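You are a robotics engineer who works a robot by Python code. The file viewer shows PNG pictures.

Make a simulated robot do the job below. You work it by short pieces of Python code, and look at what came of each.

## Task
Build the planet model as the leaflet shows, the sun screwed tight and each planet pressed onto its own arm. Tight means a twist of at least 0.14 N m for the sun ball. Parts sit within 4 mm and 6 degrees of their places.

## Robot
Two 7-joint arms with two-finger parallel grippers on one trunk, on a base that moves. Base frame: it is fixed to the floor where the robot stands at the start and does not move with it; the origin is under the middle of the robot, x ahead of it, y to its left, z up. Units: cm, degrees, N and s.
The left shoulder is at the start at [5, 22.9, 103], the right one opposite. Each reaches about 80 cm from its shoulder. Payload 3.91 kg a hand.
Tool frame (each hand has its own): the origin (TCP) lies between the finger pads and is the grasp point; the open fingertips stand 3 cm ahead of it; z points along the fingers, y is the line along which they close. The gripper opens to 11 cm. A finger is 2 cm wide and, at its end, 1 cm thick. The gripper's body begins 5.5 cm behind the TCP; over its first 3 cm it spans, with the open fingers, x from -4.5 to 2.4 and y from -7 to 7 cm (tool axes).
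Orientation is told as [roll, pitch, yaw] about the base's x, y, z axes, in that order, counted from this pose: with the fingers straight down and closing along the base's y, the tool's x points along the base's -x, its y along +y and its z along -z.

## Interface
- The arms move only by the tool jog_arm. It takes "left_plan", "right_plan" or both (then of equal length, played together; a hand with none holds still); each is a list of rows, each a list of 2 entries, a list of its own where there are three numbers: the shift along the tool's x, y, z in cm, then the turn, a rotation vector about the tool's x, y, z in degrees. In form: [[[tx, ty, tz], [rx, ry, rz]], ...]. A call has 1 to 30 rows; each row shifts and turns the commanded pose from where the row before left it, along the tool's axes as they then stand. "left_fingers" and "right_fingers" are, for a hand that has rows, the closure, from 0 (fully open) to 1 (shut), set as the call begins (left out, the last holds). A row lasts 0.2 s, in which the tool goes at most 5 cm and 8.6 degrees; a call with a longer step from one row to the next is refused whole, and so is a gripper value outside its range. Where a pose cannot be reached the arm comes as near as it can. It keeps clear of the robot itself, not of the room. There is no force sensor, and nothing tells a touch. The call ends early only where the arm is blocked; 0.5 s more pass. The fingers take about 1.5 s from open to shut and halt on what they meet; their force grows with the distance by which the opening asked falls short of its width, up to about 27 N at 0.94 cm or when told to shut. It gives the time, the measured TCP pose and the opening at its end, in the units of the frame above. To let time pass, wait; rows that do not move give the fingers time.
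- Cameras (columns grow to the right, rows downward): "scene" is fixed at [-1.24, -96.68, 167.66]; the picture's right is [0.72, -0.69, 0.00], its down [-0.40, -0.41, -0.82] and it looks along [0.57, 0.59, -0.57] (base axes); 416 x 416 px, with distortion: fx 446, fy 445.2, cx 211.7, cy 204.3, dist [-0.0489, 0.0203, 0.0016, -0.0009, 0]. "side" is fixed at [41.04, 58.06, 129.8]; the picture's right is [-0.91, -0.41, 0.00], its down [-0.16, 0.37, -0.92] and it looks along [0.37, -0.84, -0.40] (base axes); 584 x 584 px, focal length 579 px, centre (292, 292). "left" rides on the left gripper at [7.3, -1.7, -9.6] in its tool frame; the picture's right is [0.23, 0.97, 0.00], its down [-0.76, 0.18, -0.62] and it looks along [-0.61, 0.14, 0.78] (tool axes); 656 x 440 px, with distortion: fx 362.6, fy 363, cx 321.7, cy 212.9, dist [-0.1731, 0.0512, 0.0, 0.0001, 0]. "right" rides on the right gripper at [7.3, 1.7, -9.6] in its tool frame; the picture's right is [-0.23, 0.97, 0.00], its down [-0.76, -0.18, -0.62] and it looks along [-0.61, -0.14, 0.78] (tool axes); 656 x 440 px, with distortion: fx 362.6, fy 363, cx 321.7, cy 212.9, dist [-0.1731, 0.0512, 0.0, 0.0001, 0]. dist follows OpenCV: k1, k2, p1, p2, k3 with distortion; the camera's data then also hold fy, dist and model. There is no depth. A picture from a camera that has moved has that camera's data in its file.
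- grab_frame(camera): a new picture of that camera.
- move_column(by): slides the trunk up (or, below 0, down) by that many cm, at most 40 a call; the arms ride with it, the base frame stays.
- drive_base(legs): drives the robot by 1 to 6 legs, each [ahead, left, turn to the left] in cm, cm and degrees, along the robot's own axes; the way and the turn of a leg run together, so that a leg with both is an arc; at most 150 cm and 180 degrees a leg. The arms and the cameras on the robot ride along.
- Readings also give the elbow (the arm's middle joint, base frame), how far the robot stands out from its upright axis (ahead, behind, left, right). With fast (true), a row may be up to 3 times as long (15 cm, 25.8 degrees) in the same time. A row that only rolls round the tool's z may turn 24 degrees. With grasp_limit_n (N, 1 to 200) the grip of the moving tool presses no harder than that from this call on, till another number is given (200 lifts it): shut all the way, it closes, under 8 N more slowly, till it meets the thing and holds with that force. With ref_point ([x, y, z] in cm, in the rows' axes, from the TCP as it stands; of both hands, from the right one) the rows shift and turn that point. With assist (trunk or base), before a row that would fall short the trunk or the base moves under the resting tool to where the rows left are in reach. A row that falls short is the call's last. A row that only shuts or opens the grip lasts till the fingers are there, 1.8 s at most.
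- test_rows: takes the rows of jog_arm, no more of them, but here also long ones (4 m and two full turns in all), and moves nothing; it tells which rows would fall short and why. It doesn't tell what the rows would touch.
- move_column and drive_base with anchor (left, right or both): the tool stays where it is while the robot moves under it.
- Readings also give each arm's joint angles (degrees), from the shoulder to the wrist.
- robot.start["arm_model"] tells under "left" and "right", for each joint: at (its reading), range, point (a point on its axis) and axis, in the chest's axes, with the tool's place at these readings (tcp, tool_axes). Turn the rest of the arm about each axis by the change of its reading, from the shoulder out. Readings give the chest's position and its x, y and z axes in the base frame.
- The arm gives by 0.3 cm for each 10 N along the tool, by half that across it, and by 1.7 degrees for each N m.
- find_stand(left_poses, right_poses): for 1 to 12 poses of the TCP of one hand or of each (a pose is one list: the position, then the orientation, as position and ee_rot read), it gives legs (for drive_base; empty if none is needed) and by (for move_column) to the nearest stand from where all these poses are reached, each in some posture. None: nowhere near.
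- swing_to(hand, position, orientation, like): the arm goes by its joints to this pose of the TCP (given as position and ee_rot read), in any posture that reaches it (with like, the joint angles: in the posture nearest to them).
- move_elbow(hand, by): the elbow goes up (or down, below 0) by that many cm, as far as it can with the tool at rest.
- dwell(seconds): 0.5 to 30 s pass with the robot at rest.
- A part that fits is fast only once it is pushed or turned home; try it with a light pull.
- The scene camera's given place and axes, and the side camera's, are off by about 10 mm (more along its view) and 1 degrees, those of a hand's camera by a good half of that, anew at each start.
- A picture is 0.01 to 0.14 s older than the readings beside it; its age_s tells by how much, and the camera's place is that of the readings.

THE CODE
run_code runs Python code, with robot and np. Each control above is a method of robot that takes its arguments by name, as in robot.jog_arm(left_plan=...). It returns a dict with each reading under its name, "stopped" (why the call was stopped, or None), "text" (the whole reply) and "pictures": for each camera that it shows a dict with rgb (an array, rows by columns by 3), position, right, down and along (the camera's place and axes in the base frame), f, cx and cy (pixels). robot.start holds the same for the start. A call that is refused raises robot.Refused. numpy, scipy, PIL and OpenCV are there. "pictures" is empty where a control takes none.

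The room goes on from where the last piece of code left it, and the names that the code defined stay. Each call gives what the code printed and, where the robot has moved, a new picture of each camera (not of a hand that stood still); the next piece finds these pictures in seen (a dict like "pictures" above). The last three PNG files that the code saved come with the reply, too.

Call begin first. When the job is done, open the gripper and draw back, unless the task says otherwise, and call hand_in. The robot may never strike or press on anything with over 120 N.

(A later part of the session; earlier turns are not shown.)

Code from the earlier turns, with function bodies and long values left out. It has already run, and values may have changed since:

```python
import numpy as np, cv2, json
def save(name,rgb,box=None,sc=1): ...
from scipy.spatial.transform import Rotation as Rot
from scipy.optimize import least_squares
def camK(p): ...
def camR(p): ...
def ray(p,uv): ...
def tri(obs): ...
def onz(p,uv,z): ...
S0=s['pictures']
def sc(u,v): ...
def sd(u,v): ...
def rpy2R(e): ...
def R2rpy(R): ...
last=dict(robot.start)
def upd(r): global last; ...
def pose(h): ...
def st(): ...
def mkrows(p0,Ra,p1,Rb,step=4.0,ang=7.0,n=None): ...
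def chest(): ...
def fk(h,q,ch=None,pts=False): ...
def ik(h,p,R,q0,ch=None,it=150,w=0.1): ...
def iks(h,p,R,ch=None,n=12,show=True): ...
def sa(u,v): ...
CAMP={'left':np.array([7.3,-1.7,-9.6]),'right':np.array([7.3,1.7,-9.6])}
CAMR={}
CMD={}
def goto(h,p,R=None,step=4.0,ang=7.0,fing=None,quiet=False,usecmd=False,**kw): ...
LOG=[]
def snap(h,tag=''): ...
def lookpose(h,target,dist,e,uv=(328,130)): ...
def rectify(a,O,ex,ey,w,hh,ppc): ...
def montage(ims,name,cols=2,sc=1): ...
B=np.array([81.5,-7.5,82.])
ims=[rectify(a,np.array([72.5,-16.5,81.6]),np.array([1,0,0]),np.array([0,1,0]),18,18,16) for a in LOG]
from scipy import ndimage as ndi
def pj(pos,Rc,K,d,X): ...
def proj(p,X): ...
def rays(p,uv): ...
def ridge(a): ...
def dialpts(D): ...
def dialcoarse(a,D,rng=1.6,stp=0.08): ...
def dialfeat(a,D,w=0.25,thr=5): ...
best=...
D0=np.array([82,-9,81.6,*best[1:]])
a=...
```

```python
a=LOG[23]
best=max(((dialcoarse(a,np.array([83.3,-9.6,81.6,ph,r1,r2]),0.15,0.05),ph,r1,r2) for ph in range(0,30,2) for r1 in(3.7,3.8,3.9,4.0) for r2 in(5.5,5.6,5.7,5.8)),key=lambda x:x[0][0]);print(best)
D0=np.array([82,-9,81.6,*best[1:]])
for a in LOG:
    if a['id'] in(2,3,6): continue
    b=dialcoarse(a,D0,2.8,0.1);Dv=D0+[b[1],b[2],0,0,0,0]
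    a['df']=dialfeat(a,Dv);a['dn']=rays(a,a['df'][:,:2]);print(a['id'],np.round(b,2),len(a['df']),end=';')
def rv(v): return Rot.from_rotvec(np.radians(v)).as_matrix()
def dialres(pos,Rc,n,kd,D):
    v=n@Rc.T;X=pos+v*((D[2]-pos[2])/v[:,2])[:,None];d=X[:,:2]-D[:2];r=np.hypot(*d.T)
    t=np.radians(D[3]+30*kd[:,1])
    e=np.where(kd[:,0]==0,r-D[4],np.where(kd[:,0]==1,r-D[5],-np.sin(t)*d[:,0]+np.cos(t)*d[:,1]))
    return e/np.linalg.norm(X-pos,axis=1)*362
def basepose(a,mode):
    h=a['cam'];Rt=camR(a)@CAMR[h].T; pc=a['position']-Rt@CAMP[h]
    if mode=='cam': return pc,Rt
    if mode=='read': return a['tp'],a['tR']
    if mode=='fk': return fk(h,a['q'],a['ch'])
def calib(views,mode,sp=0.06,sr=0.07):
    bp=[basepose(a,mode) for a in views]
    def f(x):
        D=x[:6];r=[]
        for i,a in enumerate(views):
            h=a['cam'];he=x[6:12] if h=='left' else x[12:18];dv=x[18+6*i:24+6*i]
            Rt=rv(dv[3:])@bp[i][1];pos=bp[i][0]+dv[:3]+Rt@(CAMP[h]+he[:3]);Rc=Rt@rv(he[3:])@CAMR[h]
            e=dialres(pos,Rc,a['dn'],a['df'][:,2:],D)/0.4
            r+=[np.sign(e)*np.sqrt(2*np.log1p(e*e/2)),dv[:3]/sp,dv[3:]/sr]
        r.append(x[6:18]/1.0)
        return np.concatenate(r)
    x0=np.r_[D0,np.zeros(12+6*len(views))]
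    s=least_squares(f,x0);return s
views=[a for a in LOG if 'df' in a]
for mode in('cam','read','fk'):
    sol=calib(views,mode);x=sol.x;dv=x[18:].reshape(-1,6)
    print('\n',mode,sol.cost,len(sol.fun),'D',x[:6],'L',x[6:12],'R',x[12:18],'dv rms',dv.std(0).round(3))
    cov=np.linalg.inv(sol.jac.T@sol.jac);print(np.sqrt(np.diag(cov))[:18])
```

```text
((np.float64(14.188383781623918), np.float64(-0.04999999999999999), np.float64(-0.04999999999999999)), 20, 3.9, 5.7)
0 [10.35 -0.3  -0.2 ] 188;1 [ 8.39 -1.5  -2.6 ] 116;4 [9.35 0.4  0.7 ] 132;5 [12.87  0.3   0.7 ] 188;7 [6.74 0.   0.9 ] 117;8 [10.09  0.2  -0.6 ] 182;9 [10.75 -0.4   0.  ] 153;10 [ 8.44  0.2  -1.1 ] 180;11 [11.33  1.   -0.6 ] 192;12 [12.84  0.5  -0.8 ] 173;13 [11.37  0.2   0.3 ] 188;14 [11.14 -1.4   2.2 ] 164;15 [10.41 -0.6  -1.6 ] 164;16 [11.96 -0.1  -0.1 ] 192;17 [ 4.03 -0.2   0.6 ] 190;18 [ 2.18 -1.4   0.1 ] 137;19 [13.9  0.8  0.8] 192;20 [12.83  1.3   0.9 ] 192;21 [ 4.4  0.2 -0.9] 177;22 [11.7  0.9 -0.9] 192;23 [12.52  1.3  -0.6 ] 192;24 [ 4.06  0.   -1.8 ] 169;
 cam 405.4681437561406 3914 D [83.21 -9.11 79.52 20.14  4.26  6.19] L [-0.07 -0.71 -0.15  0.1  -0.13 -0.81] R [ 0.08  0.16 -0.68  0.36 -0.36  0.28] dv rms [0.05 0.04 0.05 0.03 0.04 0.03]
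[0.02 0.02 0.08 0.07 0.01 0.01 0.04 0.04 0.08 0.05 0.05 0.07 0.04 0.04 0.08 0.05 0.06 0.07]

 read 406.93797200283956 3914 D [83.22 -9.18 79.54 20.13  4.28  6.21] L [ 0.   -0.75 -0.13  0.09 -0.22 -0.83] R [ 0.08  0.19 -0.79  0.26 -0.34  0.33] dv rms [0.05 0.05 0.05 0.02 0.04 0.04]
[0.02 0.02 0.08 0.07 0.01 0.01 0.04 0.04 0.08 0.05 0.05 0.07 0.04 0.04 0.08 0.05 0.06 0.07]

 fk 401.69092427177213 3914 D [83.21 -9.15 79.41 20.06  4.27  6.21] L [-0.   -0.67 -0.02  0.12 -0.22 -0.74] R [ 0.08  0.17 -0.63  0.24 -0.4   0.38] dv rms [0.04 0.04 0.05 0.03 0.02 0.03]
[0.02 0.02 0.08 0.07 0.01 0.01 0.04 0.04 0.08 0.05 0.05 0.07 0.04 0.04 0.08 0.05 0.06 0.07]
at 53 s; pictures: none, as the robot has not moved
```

```python
_bp=basepose
def meanR(Rs,w=None): return Rot.from_matrix(np.array(Rs)).mean(w).as_matrix()
def basepose(a,mode):
    if mode!='mix': return _bp(a,mode)
    b=[_bp(a,m) for m in('cam','read','fk')]
    return np.mean([x[0] for x in b],0),meanR([x[1] for x in b])
def setcam(a,pos,Rc):
    b=dict(a);b['position']=np.array(pos);b['right'],b['down'],b['along']=Rc.T;return b
for it in range(2):
    x=sol.x;mode='fk' if it==0 else 'mix'
    for i,a in enumerate(views):
        h=a['cam'];he=x[6:12] if h=='left' else x[12:18];dv=x[18+6*i:24+6*i];p,R=basepose(a,mode)
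        Rt=rv(dv[3:])@R;b=setcam(a,p+dv[:3]+Rt@(CAMP[h]+he[:3]),Rt@rv(he[3:])@CAMR[h])
        a['df']=dialfeat(b,x[:6],0.2);a['dn']=rays(a,a['df'][:,:2]);a['ba']=b
    D0=x[:6].copy();sol=calib(views,'mix',0.045,0.05);x=sol.x;dv=x[18:].reshape(-1,6)
    print(sol.cost,len(sol.fun),'D',x[:6],'L',x[6:12],'R',x[12:18],'dv rms',dv.std(0).round(3))
DIAL=x[:6].copy();HE={'left':x[6:12].copy(),'right':x[12:18].copy()}
CP={h:CAMP[h]+HE[h][:3] for h in HE};CR={h:rv(HE[h][3:])@CAMR[h] for h in HE}
def cal(a):
    h=a['cam'];p,R=basepose(a,'mix');b=setcam(a,p+R@CP[h],R@CR[h]);b['TP'],b['TR']=p,R;return b
def lookpose(h,target,dist,e,uv=(328,130)):
    R=rpy2R(e) if np.ndim(e)==1 else e
    n=np.array([(uv[0]-321.7)/362.6,(uv[1]-212.9)/363,1]);n/=np.linalg.norm(n)
    return np.array(target,float)-R@CR[h]@n*dist-R@CP[h],R
def crop(a,c,half=40,sc=6,marks=(),flip=False):
    if len(c)==3: c=proj(a,c)
    hx,hy=(half,half) if np.isscalar(half) else half
    x0,y0=int(round(c[0]))-hx,int(round(c[1]))-hy
    M=np.array([[sc,0,(-x0+0.5)*sc-0.5],[0,sc,(-y0+0.5)*sc-0.5]],float)
    im=cv2.warpAffine(np.ascontiguousarray(a['rgb']).astype(np.uint8),M,(2*hx*sc,2*hy*sc),flags=cv2.INTER_CUBIC)
    for m in marks:
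        col=(255,0,0)
        if isinstance(m,tuple) and len(m)==2 and np.ndim(m[0])>0: m,col=m
        m=np.atleast_2d(m);uv=proj(a,m) if m.shape[1]==3 else m
        for u in uv@M[:,:2].T+M[:,2]:
            if abs(u).max()<1e4: cv2.circle(im,(int(round(u[0])),int(round(u[1]))),1,col,-1)
    if flip: im=np.ascontiguousarray(im[::-1,::-1])
    else:
        for t in range(-(-x0//10)*10,x0+2*hx,10):
            X=int((t-x0+0.5)*sc);cv2.line(im,(X,0),(X,6),(255,255,255),1)
            if t%20==0: cv2.putText(im,str(t),(X-12,18),0,0.4,(255,255,255),1)
        for t in range(-(-y0//10)*10,y0+2*hy,10):
            Y=int((t-y0+0.5)*sc);cv2.line(im,(0,Y),(6,Y),(255,255,255),1)
            if t%20==0: cv2.putText(im,str(t),(8,Y+4),0,0.4,(255,255,255),1)
    return im
def circ(c,r,n=36,R=np.eye(3)):
    t=np.linspace(0,2*np.pi,n,endpoint=False);return np.array(c)+r*np.c_[np.cos(t),np.sin(t),0*t]@R.T
ax=np.array([[DIAL[0],DIAL[1],z] for z in np.arange(80,89.1,1)])
montage([crop(LOG[i]['ba'],[DIAL[0],DIAL[1],84],45,5,[ax]) for i in(5,13,18,24,17,14)],'a.png',3)
```

```text
235.60303281138576 3983 D [83.22 -9.14 79.49 20.12  4.27  6.2 ] L [-0.02 -0.71 -0.1   0.11 -0.2  -0.8 ] R [ 0.09  0.18 -0.71  0.3  -0.37  0.33] dv rms [0.03 0.03 0.03 0.02 0.02 0.02]
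237.3077977809752 3982 D [83.22 -9.14 79.49 20.11  4.27  6.2 ] L [-0.02 -0.71 -0.1   0.11 -0.2  -0.8 ] R [ 0.08  0.18 -0.71  0.3  -0.36  0.33] dv rms [0.03 0.03 0.03 0.02 0.02 0.02]
at 53 s; pictures: a.png
```

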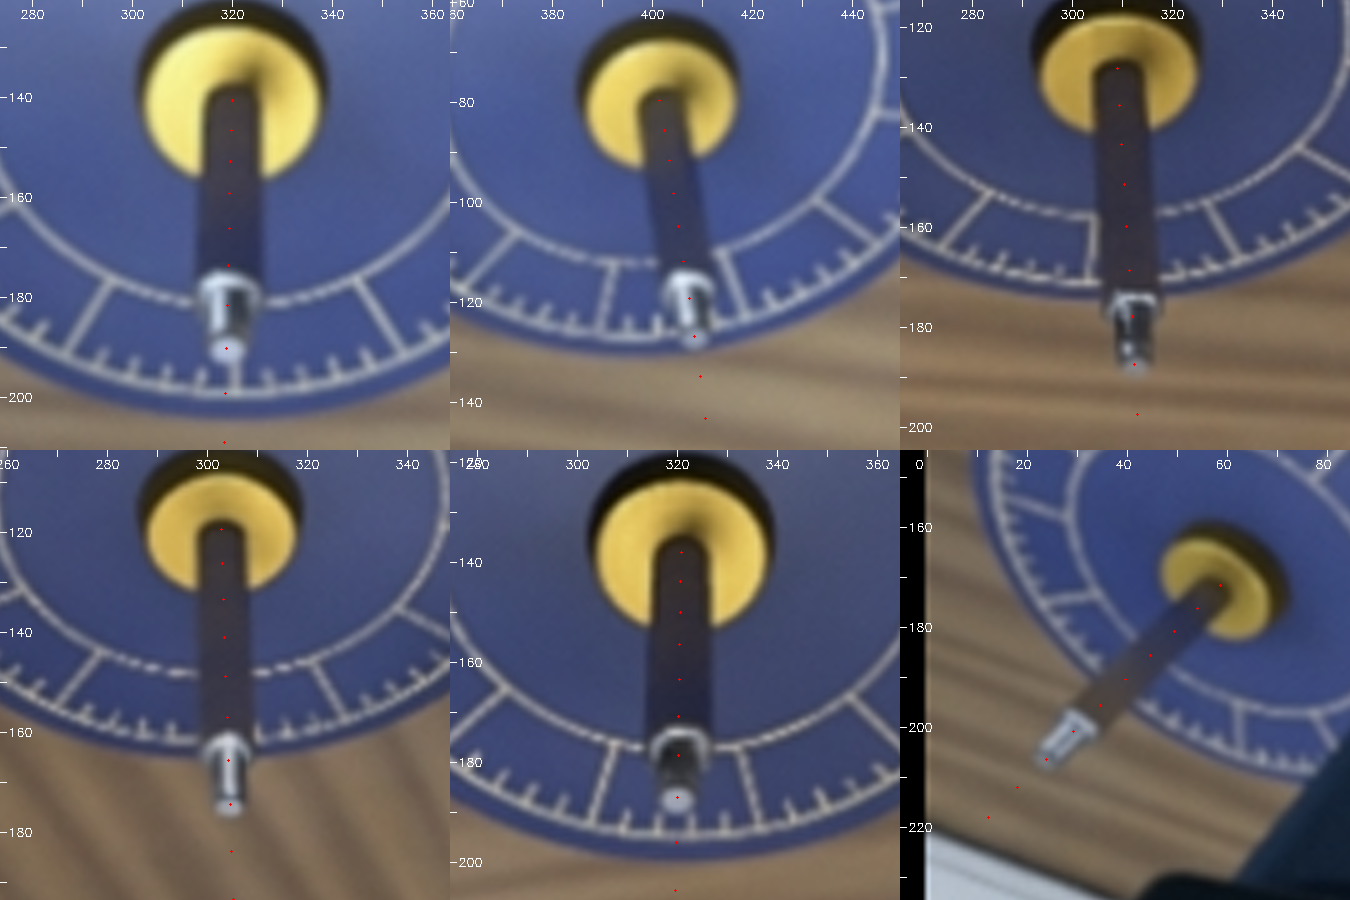

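```python
def now(h):
    p1,R1=pose(h);p2,R2=fk(h,last[h+'_joint angles']);return (p1+p2)/2,meanR([R1,R2])
def view(h,tg,d,e,uv=(328,130),tag='',zmin=90):
    p,R=lookpose(h,tg,d,e,uv)
    q,e1,e2=ik(h,p,R,last[h+'_joint angles'])
    if p[2]<zmin or e1>0.1 or e2>0.5: print('skip',p,q);return None
    r=goto(h,p,R);a=cal(snap(h,tag));LOG[a['id']]=a;print('id',a['id']);return a
ims=[]
for tg,d,e,uv in [([82,-38,80],28,[0,0,80],(330,130)),([84,-44,80],27,[0,-15,10],(330,130)),([76,-37.5,80],23,[0,0,-10],(330,130)),([67,-33,81],27,[0,10,0],(330,120)),([67,-33,81],27,[0,0,60],(330,130))]:
    a=view('right',tg,d,e,uv,'parts')
    if a: ims.append(a['rgb'][:300])
montage(ims,'a.png',2,1.2)
```

```text
right [80.61, -42.55, 94.61] [-0.1, -0.3, 79.7] open 11.0 q [100.2, 48.5, -96.3, 77.0, 96.4, -92.7, -51.8]
id 25
right [76.34, -44.84, 92.57] [-0.3, -14.9, 10.3] open 11.0 q [101.5, 66.4, -98.9, 100.7, 88.5, -77.3, 24.2]
id 26
right [73.44, -36.96, 90.47] [0.0, 0.1, -10.1] open 11.0 q [101.0, 53.8, -101.3, 100.5, 95.9, -86.5, 55.7]
id 27
right [66.14, -32.79, 95.66] [0.0, 10.0, 0.0] open 11.0 q [106.1, 53.1, -97.7, 110.3, 109.2, -97.0, 57.1]
id 28
right [64.36, -36.47, 94.8] [0.2, -0.2, 60.2] open 11.0 q [103.0, 65.0, -93.2, 121.3, 99.4, -94.3, -3.9]
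id 29
at 63 s; pictures: scene, right, side, a.png
```

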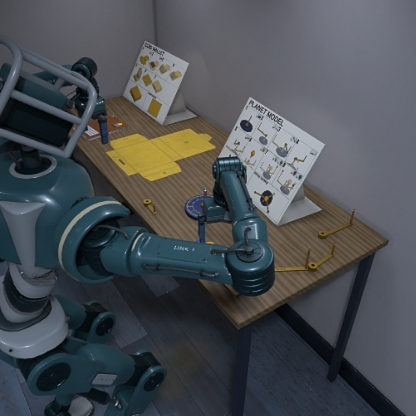

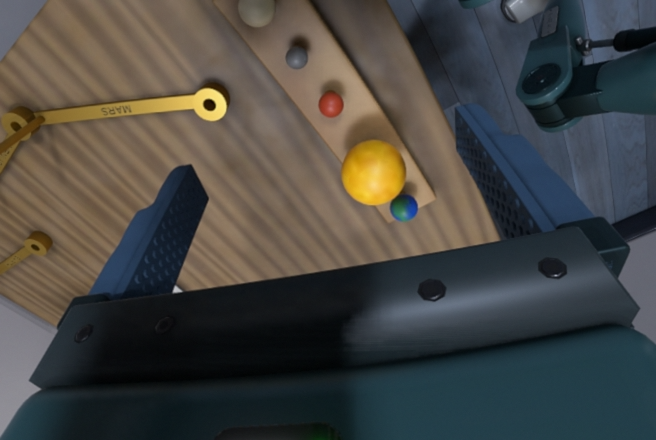

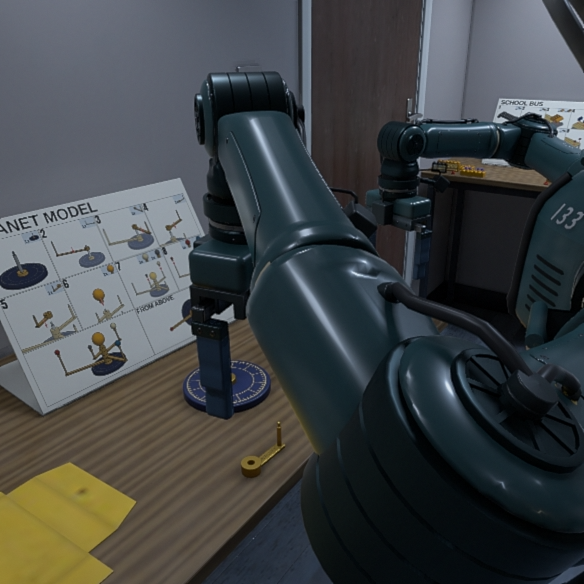

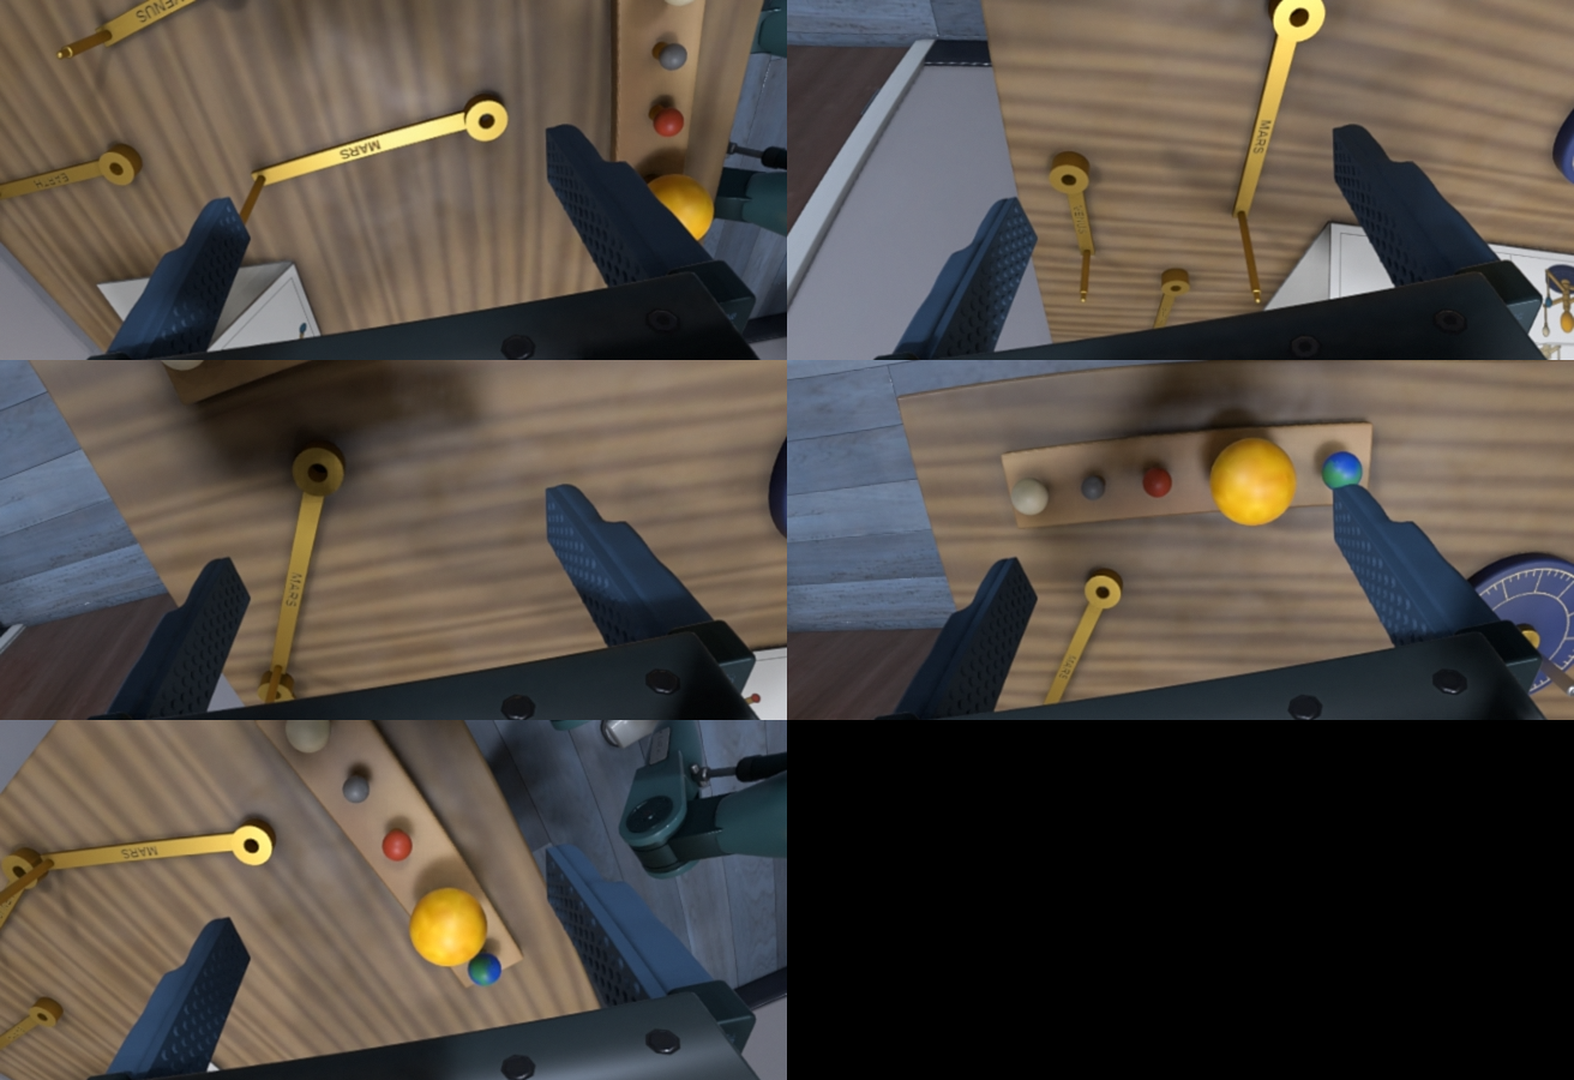

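```python
for i in range(25):
    if 'TP' not in LOG[i]:
        ba=LOG[i].get('ba');b=cal(LOG[i])
        if ba is not None: b=setcam(b,ba['position'],camR(ba))
        LOG[i]=b
def edges(a,P,N,w=3,img=None,sign=0,n=25):
    # P,N in pixels; strongest colour edge along N
    im=a['rgb'].astype(float) if img is None else img
    if im.ndim==2: im=im[...,None]
    s=np.linspace(-w,w,n);uv=P[:,None]+s[None,:,None]*N[:,None]
    def samp(uv): return np.stack([ndi.map_coordinates(im[...,c],[uv[...,1],uv[...,0]],order=1,mode='nearest') for c in range(im.shape[2])],-1)
    d=samp(uv+0.8*N[:,None])-samp(uv-0.8*N[:,None])
    g=np.linalg.norm(d,axis=-1) if sign==0 else sign*d.sum(-1)
    g=ndi.gaussian_filter1d(g,n/(2*w)*0.4,axis=1,mode='nearest')
    j=g.argmax(1);k=np.arange(len(P));ok=(j>0)&(j<n-1)
    jj=np.clip(j,1,n-2);den=g[k,jj-1]-2*g[k,jj]+g[k,jj+1];off=np.where(np.abs(den)>1e-9,0.5*(g[k,jj-1]-g[k,jj+1])/np.where(den==0,1,den),0)
    return P+(s[jj]+np.clip(off,-1,1)*(s[1]-s[0]))[:,None]*N,g[k,j]*ok
def fitring(a,c,r,w=3,sign=0,R=np.eye(3),thr=8,mask=None):
    # horizontal circle at height c[2]: returns centre at that height, radius
    c=np.array(c,float)
    for it in range(4):
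        P=proj(a,circ(c,r,60,R));N=proj(a,circ(c,r*1.02,60,R))-P;T=np.roll(P,-1,0)-np.roll(P,1,0);N2=np.c_[T[:,1],-T[:,0]];N2*=np.sign((N2*N).sum(1))[:,None];N2/=np.linalg.norm(N2,axis=1)[:,None]
        E,g=edges(a,P,N2,w if it<2 else min(w,2),sign=sign);ok=g>thr
        if mask is not None: ok&=mask(E)
        v=rays(a,E[ok])@camR(a).T;X=a['position']+v*(((c-a['position'])@R[:,2])/(v@R[:,2]))[:,None];Y=(X-c)@R
        s=least_squares(lambda x:np.hypot(Y[:,0]-x[0],Y[:,1]-x[1])-x[2],[0,0,r],loss='cauchy',f_scale=0.02)
        c=c+R@[s.x[0],s.x[1],0];r=s.x[2]
    return c,r,np.median(np.abs(s.fun)),ok.sum()
def fitball(a,uv,rpx,w=4,thr=8,mask=None):
    o,d=ray(a,uv);al=rpx/a['f']
    for it in range(4):
        e1=np.cross(d,[0.1,0.2,1]);e1/=np.linalg.norm(e1);e2=np.cross(d,e1);t=np.linspace(0,2*np.pi,72,endpoint=False)
        U=np.outer(np.cos(t),e1)+np.outer(np.sin(t),e2)
        P=proj(a,o+20*(d*np.cos(al)+U*np.sin(al)));N=P-proj(a,o+20*d);N/=np.linalg.norm(N,axis=1)[:,None]
        E,g=edges(a,P,N,w if it<2 else 2);ok=g>thr
        if mask is not None: ok&=mask(E)
        v=rays(a,E[ok])@camR(a).T;v/=np.linalg.norm(v,axis=1)[:,None]
        def f(x):
            dd=d+x[0]*e1+x[1]*e2;dd/=np.linalg.norm(dd);return (np.arccos(v@dd)-x[2])*a['f']
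        s=least_squares(f,[0,0,al],loss='cauchy',f_scale=0.3,x_scale=1e-3)
        d=d+s.x[0]*e1+s.x[1]*e2;d/=np.linalg.norm(d);al=s.x[2]
    return proj(a,o+20*d),al,np.median(np.abs(s.fun))
def m(u,v): return ((u%787.2)/1.2,(v%360)/1.2)
obs={'marshub':[(25,m(486,121)),(26,m(1298,17)),(27,m(318,472)),(28,m(1102,592)),(29,m(251,846))],
'marspin':[(26,m(1257,300)),(15,(330.5,247))],
'marsend':[(25,m(253,179)),(26,m(1240,217))],
'venushub':[(26,m(1068,179)),(29,m(19,872)),(15,(234,196))],
'venuspin':[(25,m(59,55)),(26,m(1085,300))],
'earthhub':[(25,m(116,169)),(26,m(1175,288)),(29,m(42,1017))],
'corner':[(28,m(898,398)),(1,(291,11))],
'leafBR':[(25,m(292,264)),(26,m(1331,224)),(13,(214,157.5))],
'merchub':[(6,m(1227,159)),(7,m(494,516)),(9,m(707,771)),(0,(456,134))],
'mercpin':[(6,m(1128,208)),(7,m(428,480)),(9,m(648,779))],
}
PT={}
for k,o in obs.items():
    PT[k],e=tri([(LOG[i],uv) for i,uv in o]);print(k,PT[k],e)
bo={'sun':(2.2,[(28,m(1253,481)),(29,m(448,927))]),'earth':(1.0,[(28,m(1342,470)),(29,m(485,969)),(23,(585,83)),(17,(52,39)),(9,m(277,835))]),'mars':(.75,[(28,m(1157,481)),(29,m(397,845)),(25,m(668,121)),(9,m(137,860))]),'merc':(.65,[(28,m(1093,487)),(29,m(356,789)),(25,m(672,56)),(9,m(94,869))]),'venus':(1.0,[(28,m(1029,497)),(29,m(307,732)),(9,m(48,880)),(15,(240,14))])}
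RB={}
for k,(r,o) in bo.items():
    X,e=tri([(LOG[i],uv) for i,uv in o]);fs=[(LOG[i],*fitball(LOG[i],uv,r/np.linalg.norm(X-LOG[i]['position'])*362)) for i,uv in o]
    X,e=tri([(f[0],f[1]) for f in fs]);rr=[np.sin(f[2])*np.linalg.norm(X-f[0]['position']) for f in fs];PT[k]=X;RB[k]=np.median(rr);print(k,X,e,np.array(rr),np.array([f[3] for f in fs]))
for i in(25,27,28,29):
    print(i,fitring(LOG[i],PT['marshub'],1.2,2,-1),fitring(LOG[i],PT['marshub'],0.42,2,1))
```

```text
marshub [ 73.65 -39.41  80.32] [2.68, 2.08, 1.49, 1.49, 1.74]
marspin [ 91.53 -39.63  86.27] [0.09, 0.09]
marsend [ 92.12 -39.74  78.47] [0.07, 0.07]
venushub [ 85.62 -51.45  79.72] [0.07, 0.02, 0.05]
venuspin [ 94.74 -52.15  83.43] [0.09, 0.09]
earthhub [100.04 -45.14  79.55] [0.01, 0.07, 0.06]
corner [ 55.92 -50.39  77.52] [0.13, 0.13]
leafBR [ 93.55 -32.06  78.66] [0.05, 0.01, 0.05]
merchub [70.58  6.47 79.34] [0.06, 0.05, 0.06, 0.09]
mercpin [69.29  0.81 81.88] [0.02, 0.04, 0.06]
sun [ 66.34 -28.72  82.39] [0.06, 0.06] [2.41 2.41] [0.16 0.12]
earth [ 67.04 -23.4   81.15] [0.12, 0.09, 0.04, 0.01, 0.01] [1.18 1.17 1.18 1.18 1.17] [0.07 0.09 0.05 0.08 0.06]
mars [ 65.47 -34.29  80.84] [0.15, 0.08, 0.07, 0.04] [0.88 0.89 0.88 0.87] [0.06 0.06 0.06 0.06]
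merc [ 64.91 -38.25  80.7 ] [0.14, 0.07, 0.06, 0.03] [0.74 0.75 0.74 0.74] [0.13 0.08 0.04 0.05]
venus [ 64.36 -42.21  81.22] [0.16, 0.08, 0.08, 0.06] [1.13 1.11 1.03 1.1 ] [0.15 0.12 0.18 0.22]
25 (array([ 73.73, -39.43,  80.32]), np.float64(1.1561330451722582), np.float64(0.024232959804701748), np.int64(15)) (array([ 73.76, -39.37,  80.32]), np.float64(0.3247756153505923), np.float64(0.01080685436875145), np.int64(34))
Traceback (most recent call last):
  File "code22", line 65, in <module>
    print(i,fitring(LOG[i],PT['marshub'],1.2,2,-1),fitring(LOG[i],PT['marshub'],0.42,2,1))
            ~~~~~~~^^^^^^^^^^^^^^^^^^^^^^^^^^^^^^^
  File "code22", line 26, in fitring
    v=rays(a,E[ok])@camR(a).T;X=a['position']+v*(((c-a['position'])@R[:,2])/(v@R[:,2]))[:,None];Y=(X-c)@R
      ~~~~^^^^^^^^^
  File "code18", line 13, in rays
    n=cv2.undistortPointsIter(np.array(uv,float).reshape(-1,1,2),K,d,None,None,(cv2.TERM_CRITERIA_COUNT|cv2.TERM_CRITERIA_EPS,100,1e-10))[:,0]
      ~~~~~~~~~~~~~~~~~~~~~~~^^^^^^^^^^^^^^^^^^^^^^^^^^^^^^^^^^^^^^^^^^^^^^^^^^^^^^^^^^^^^^^^^^^^^^^^^^^^^^^^^^^^^^^^^^^^^^^^^^^^^^^^^^^^
cv2.error: OpenCV(4.12.0) /io/opencv/modules/calib3d/src/undistort.dispatch.cpp:347: error: (-215:Assertion failed) CV_IS_MAT(_src) && CV_IS_MAT(_dst) && (_src->rows == 1 || _src->cols == 1) && (_dst->rows == 1 || _dst->cols == 1) && _src->cols + _src->rows - 1 == _dst->rows + _dst->cols - 1 && (CV_MAT_TYPE(_src->type) == CV_32FC2 || CV_MAT_TYPE(_src->type) == CV_64FC2) && (CV_MAT_TYPE(_dst->type) == CV_32FC2 || CV_MAT_TYPE(_dst->type) == CV_64FC2) in function 'cvUndistortPointsInternal'
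at 63 s; pictures: none, as the robot has not moved
```

```python
for i,uv in obs['marshub']+[(15,(315,106)),(1,(435,163)),(13,(101,39)),(4,(34,20))]: print(i,onz(LOG[i],uv,79.5),LOG[i]['TP'])
for i,uv in [(25,m(253,179)),(26,m(1240,217)),(27,m(277,672)),(29,m(50,864))]: print('end',i,onz(LOG[i],uv,78.6))
a=robot.grab_frame(camera='scene')['pictures']['scene']
montage([crop(S0['scene'],(285,250),70,5),crop(a,(285,250),70,5)],'a.png',2)
montage([LOG[i]['rgb'] for i in(26,27,28,29)],'b.png',2,1.2)
```

```text
25 [ 76.04 -37.85  79.5 ] [ 80.68 -42.53  94.67]
26 [ 76.05 -37.91  79.5 ] [ 76.46 -44.86  92.62]
27 [ 72.45 -40.15  79.5 ] [ 73.58 -36.89  90.46]
28 [ 72.52 -40.13  79.5 ] [ 66.11 -32.69  95.69]
29 [ 72.36 -40.24  79.5 ] [ 64.33 -36.46  94.86]
15 [ 75.99 -37.82  79.5 ] [ 68.04 -35.01 108.13]
1 [ 76.   -37.82  79.5 ] [ 58.18 -47.66 106.8 ]
13 [ 75.92 -37.7   79.5 ] [ 73.28 -13.47 103.13]
4 [ 75.8  -37.36  79.5 ] [ 79.9   -8.17 103.98]
end 25 [ 92.01 -39.86  78.6 ]
end 26 [ 92.01 -39.7   78.6 ]
end 27 [ 84.77 -50.62  78.6 ]
end 29 [ 84.34 -50.22  78.6 ]
at 63 s; pictures: a.png, b.png
```

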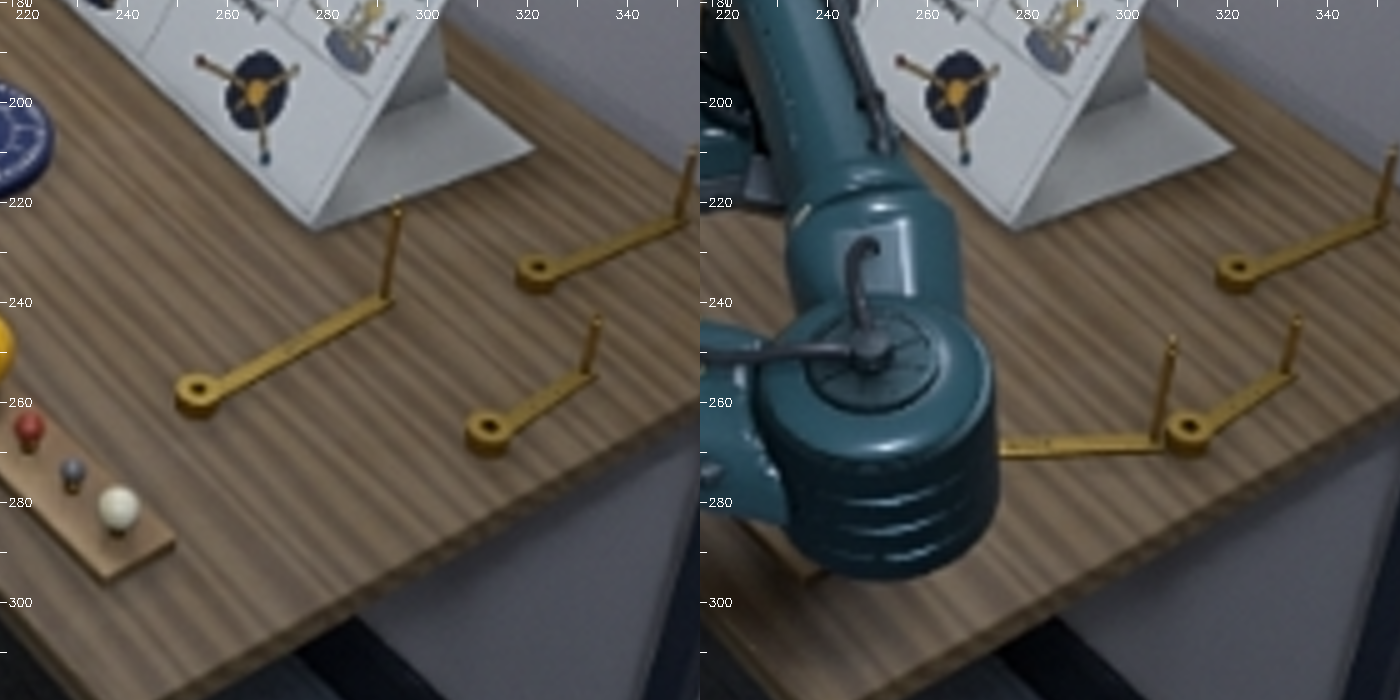

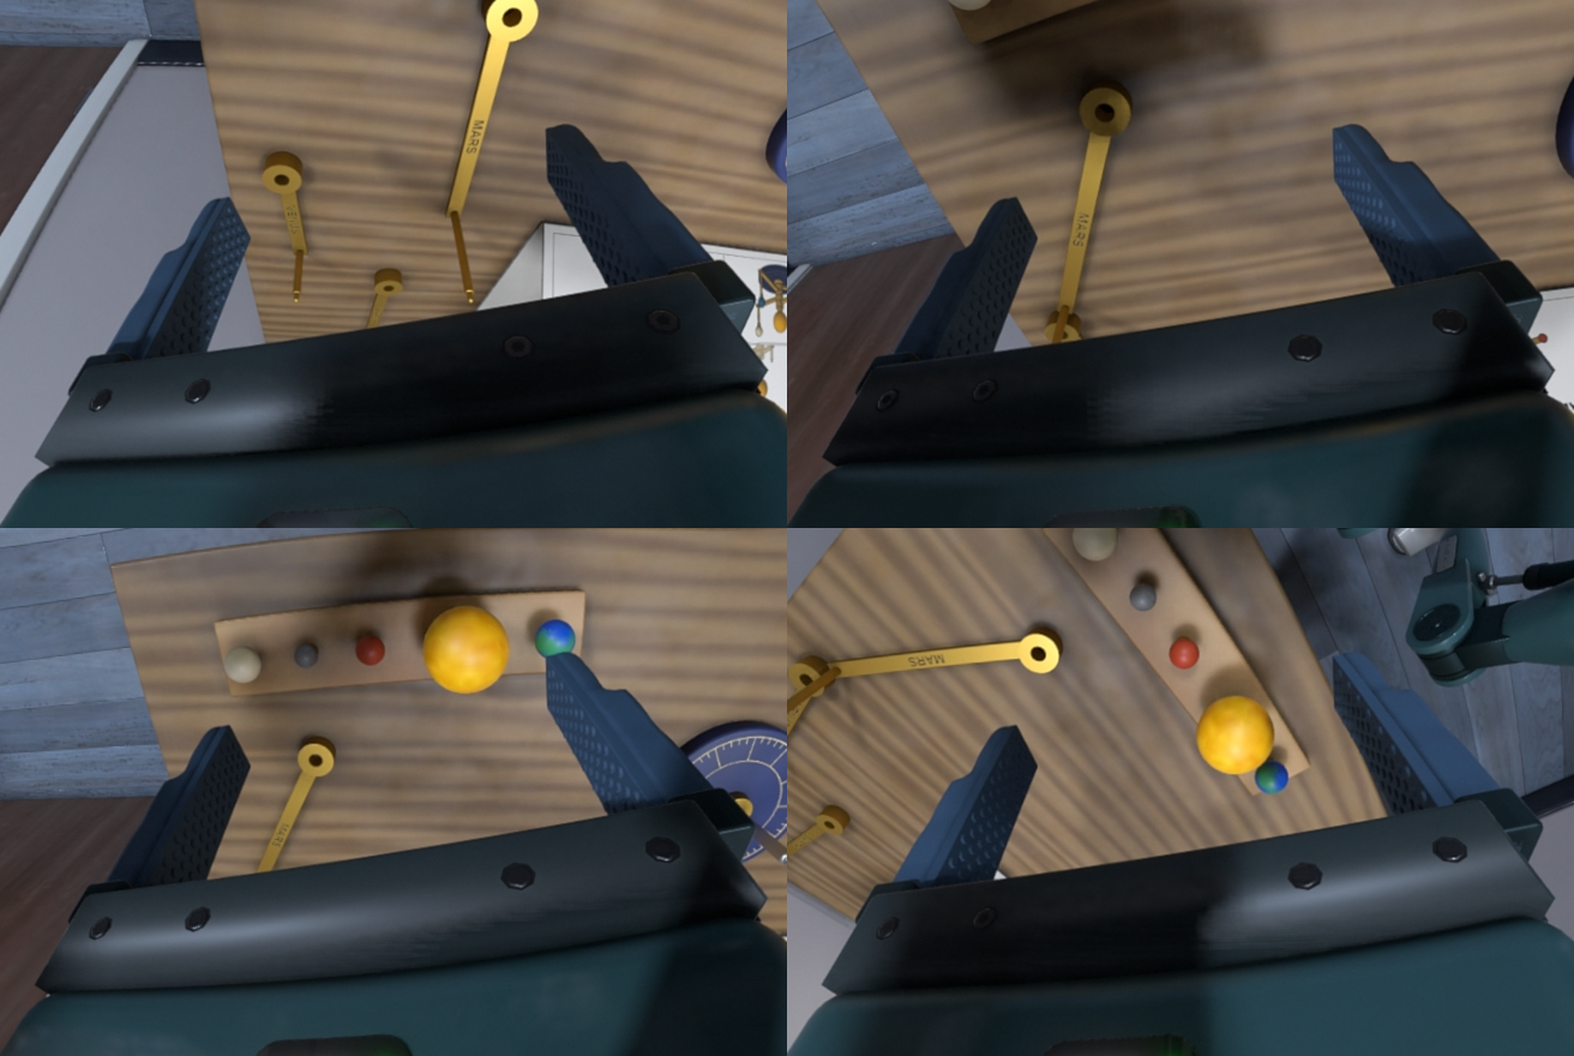

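```python
def look(h,tag=''):
    a=cal(snap(h,tag));LOG[a['id']]=a;EST[h]=(a['TP'],a['TR'],last['time_s']);return a
EST={}
def est(h):
    if h not in EST or EST[h][2]!=last['time_s']: look(h)
    return EST[h][0],EST[h][1]
def go(h,p,R=None,step=3.5,ang=7.0,fing=None,quiet=False,frm=None,**kw):
    p0,Ra=est(h) if frm is None else frm
    p=np.array(p,float)
    if R is None: R=Ra
    elif np.ndim(R)==1: R=rpy2R(R)
    rows=mkrows(p0,Ra,p,R,step,ang)
    while rows:
        a={h+'_plan':rows[:30]};rows=rows[30:]
        if fing is not None: a[h+'_fingers']=fing
        r=upd(robot.jog_arm(**a,**kw))
        if r['stopped']: print(r['text']);break
    CMD[h]=(p,R);a=look(h);a['stopped']=r['stopped']
    if not quiet: print(h,'id',a['id'],a['TP'],R2rpy(a['TR']),'err',a['TP']-p,'open',last[h+'_opening'],'q',np.round(last[h+'_joint angles']))
    return a
def view(h,tg,d,e,uv=(328,130),tag='',zmin=88):
    p,R=lookpose(h,tg,d,e,uv)
    q,e1,e2=ik(h,p,R,last[h+'_joint angles'])
    if p[2]<zmin or e1>0.1 or e2>0.5: print('skip',p,q);return None
    return go(h,p,R)
go('right',[70,-38,95],[0,0,-10])
a1=view('right',[76,-43,79],25,[0,0,-40],(330,140))
a2=go('right',[72.45,-40.15,88],[0,0,-40],fing=0.55)
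montage([a1['rgb'],a2['rgb']],'a.png',2,1.2)
```

```text
right id 31 [ 70.11 -38.04  95.08] [ -0.19  -0.18 -10.28] err [ 0.11 -0.04  0.08] open 11.0 q [105.  60. -97. 108.  99. -94.  58.]
right id 32 [ 73.17 -40.18  90.73] [  0.03   0.12 -40.13] err [-0.02 -0.04 -0.1 ] open 11.0 q [ 98.  59. -98. 100.  94. -88.  81.]
right id 33 [ 72.38 -40.22  88.1 ] [  0.03   0.   -39.79] err [-0.07 -0.07  0.1 ] open 5.71 q [ 95.  60. -99. 102.  91. -85.  82.]
at 68 s; pictures: scene, right, side, a.png
```

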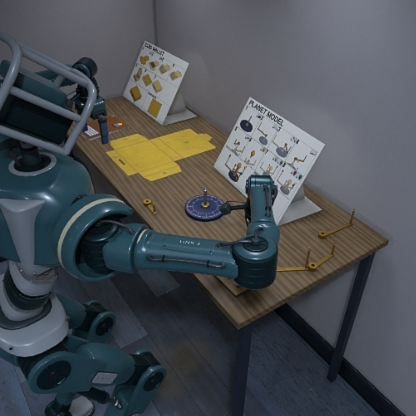

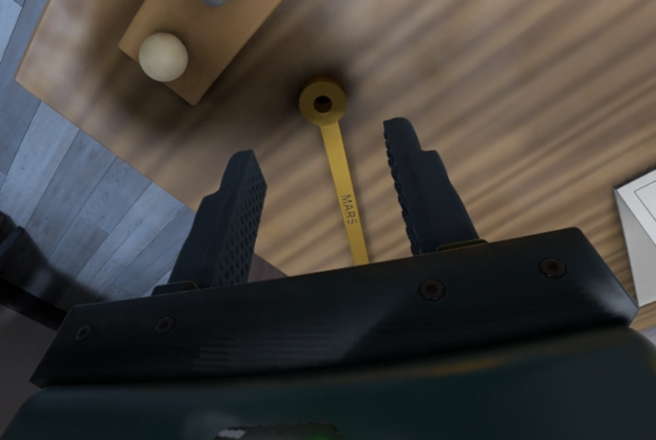

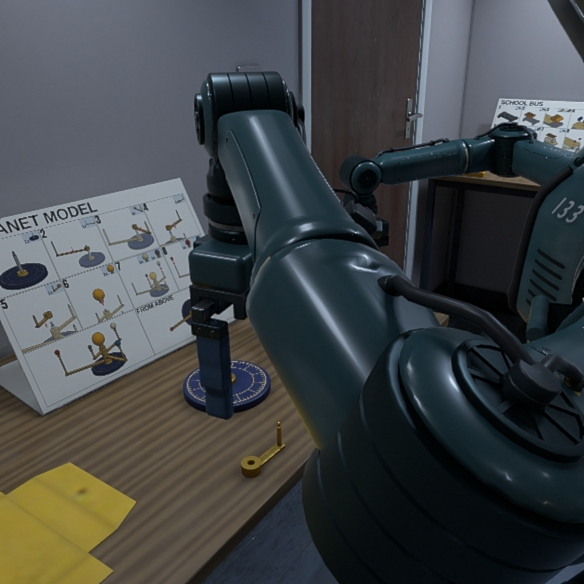

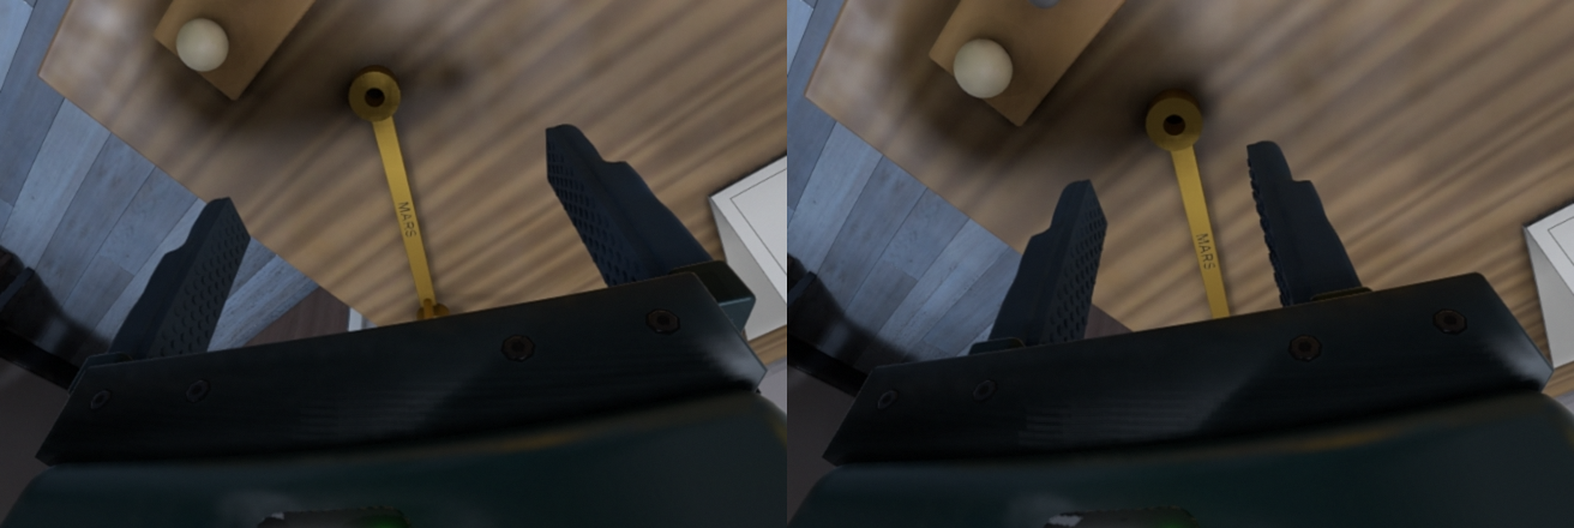

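```python
def toolray(a,uv):
    h=a['cam'];v=CR[h]@rays(a,[uv])[0];return CP[h],v/np.linalg.norm(v)
def toolplane(a,uv,ax,val):
    o,v=toolray(a,uv);return o+v*(val-o[ax])/v[ax]
def t2w(a,X): return np.array(X)@a['TR'].T+a['TP']
def w2t(a,X): return (np.array(X)-a['TP'])@a['TR']
def gam(a,g=0.6):
    b=dict(a);b['rgb']=(255*(a['rgb']/255.)**g).astype(np.uint8);return b
def fmarks(a,op=None):
    op=a['open'] if op is None else op
    return t2w(a,[[x,s*op/2,z] for s in(-1,1) for x,z in[(-1,3),(0,3),(1,3),(1,2),(1,1),(1,0),(-1,2),(-1,1),(-1,0)]])
montage([crop(gam(a1),(190,200),50,7,[fmarks(a1)]),crop(gam(a1),(475,140),50,7,[fmarks(a1)]),crop(gam(a2),(245,180),50,7,[fmarks(a2)]),crop(gam(a2),(400,150),50,7,[fmarks(a2)])],'a.png',2)
o=[]
for i in(27,28,29,32,33):
    a=LOG[i];c,r,e,n=fitring(a,[72.45,-40.15,79.5],0.42,3,1,thr=4);print(i,c,r,e,n);o.append((a,proj(a,c)))
    try: print('   ',fitring(a,c,1.2,2,0,thr=4))
    except Exception as e: pass
print(tri(o))
montage([crop(gam(LOG[i]),[72.45,-40.15,79.5],35,7,[circ(tri(o)[0],1.2),circ(tri(o)[0],0.42),circ(tri(o)[0]-[0,0,1.4],1.2)]) for i in(27,29,33)],'b.png',3)
```

```text
27 [ 72.46 -40.19  79.5 ] 0.499608210999827 0.002315534066244268 60
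    (array([ 72.45, -40.18,  79.5 ]), np.float64(1.2974166232474462), np.float64(0.005046284043258797), np.int64(60))
28 [ 72.52 -40.1   79.5 ] 0.4813318898557036 0.003241030403474787 60
    (array([ 72.51, -40.1 ,  79.5 ]), np.float64(1.3059075474688675), np.float64(0.004856772005884191), np.int64(60))
29 [ 72.34 -40.27  79.5 ] 0.48071792471265146 0.0034036338143002 60
    (array([ 72.33, -40.26,  79.5 ]), np.float64(1.3097688038354502), np.float64(0.005900701372861472), np.int64(58))
32 [ 72.45 -40.21  79.5 ] 0.497022347182045 0.002373809103317581 60
    (array([ 72.44, -40.2 ,  79.5 ]), np.float64(1.293104047541987), np.float64(0.005135184063575937), np.int64(58))
33 [ 72.44 -40.21  79.5 ] 0.5017252479905864 0.003052748527780119 60
    (array([ 72.43, -40.21,  79.5 ]), np.float64(1.2935772113083122), np.float64(0.004821658340619095), np.int64(59))
(array([ 72.51, -40.25,  79.29]), [0.01, 0.12, 0.06, 0.03, 0.04])
at 68 s; pictures: a.png, b.png
```

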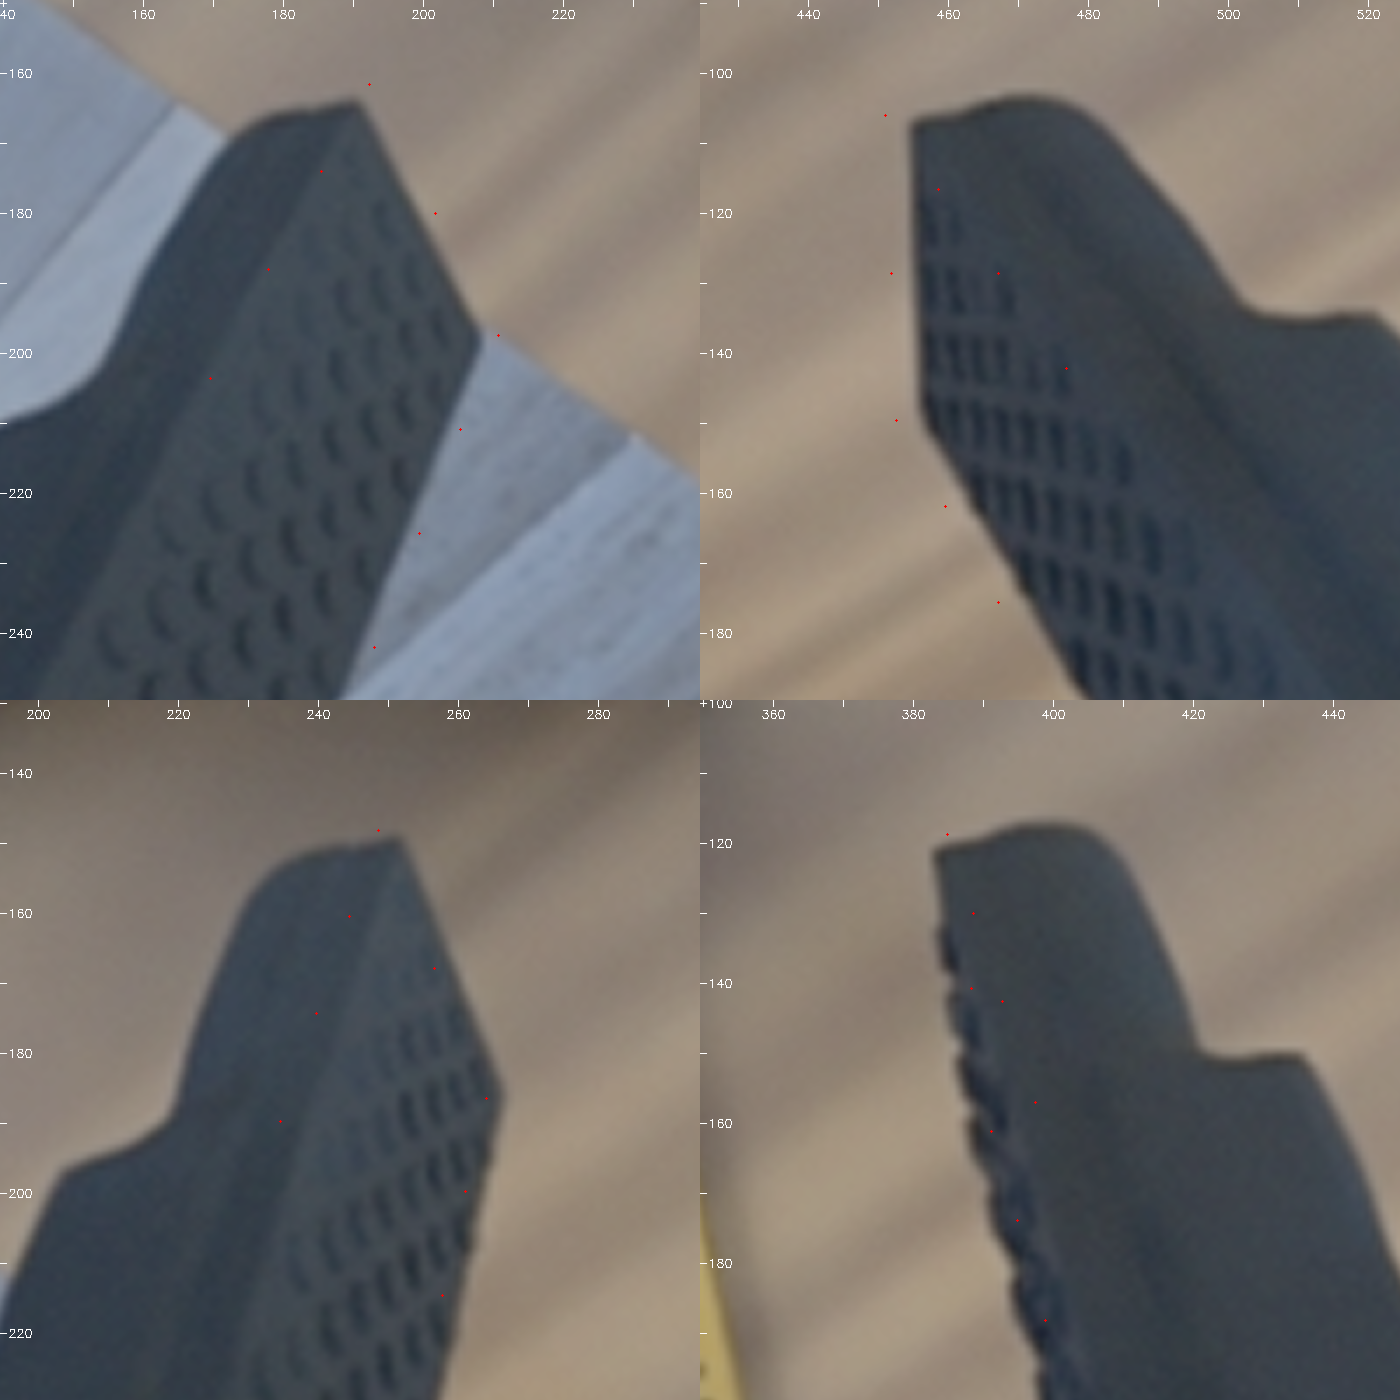

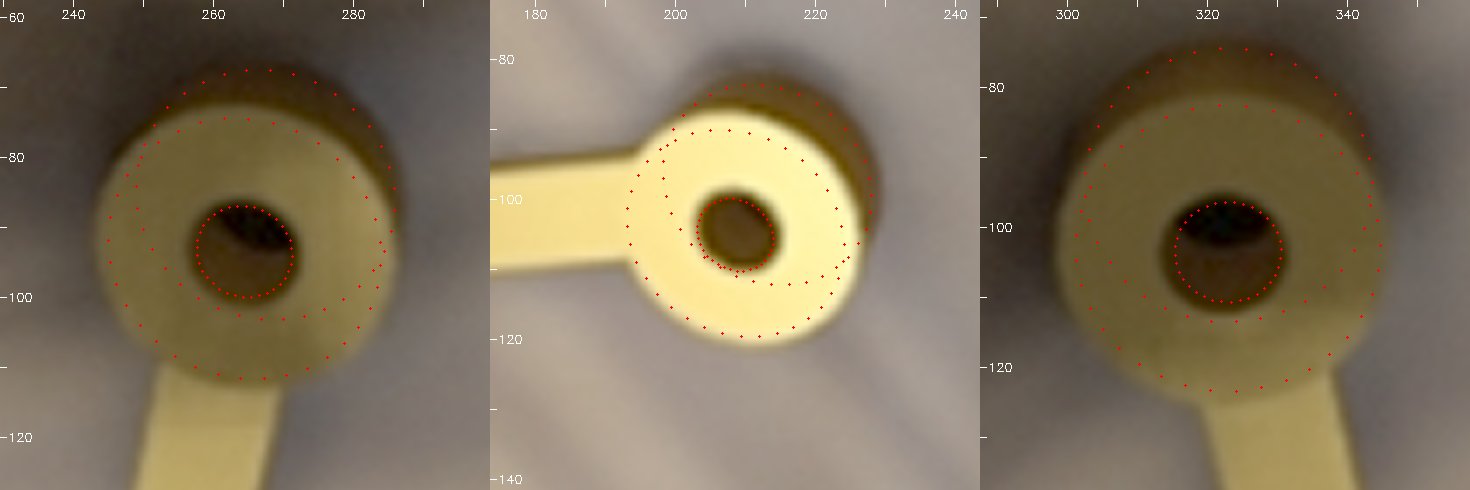

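```python
a=go('right',[72.48,-40.22,83.5],[0,0,-40.3],step=2)
c,r,e,n=fitring(a,[72.48,-40.22,79.38],1.3,3,0,thr=4);print(c,r,e,n,w2t(a,c))
a=go('right',[c[0],c[1],81.25],[0,0,-40.3],step=1)
c,r,e,n=fitring(a,[72.48,-40.22,79.38],1.3,3,0,thr=4);print(c,r,e,n,w2t(a,c))
save('a.png',crop(gam(a),(320,160),(110,70),6,[fmarks(a),circ(c,1.3)]))
```

```text
right id 34 [ 72.53 -40.18  83.4 ] [ -0.05   0.05 -40.27] err [ 0.05  0.04 -0.1 ] open 5.0 q [  89.   59. -100.  101.   88.  -80.   82.]
[ 72.46 -40.24  79.38] 1.3055183340935936 0.005063059408162873 60 [ 0.01 -0.1   4.02]
right id 35 [ 72.51 -40.19  81.26] [  0.02   0.03 -40.31] err [0.05 0.05 0.01] open 5.0 q [  87.   58. -101.  100.   86.  -77.   82.]
[ 72.48 -40.24  79.38] 1.313706405069207 0.003042548953193669 60 [-0.01 -0.06  1.88]
at 70 s; pictures: scene, right, side, a.png
```

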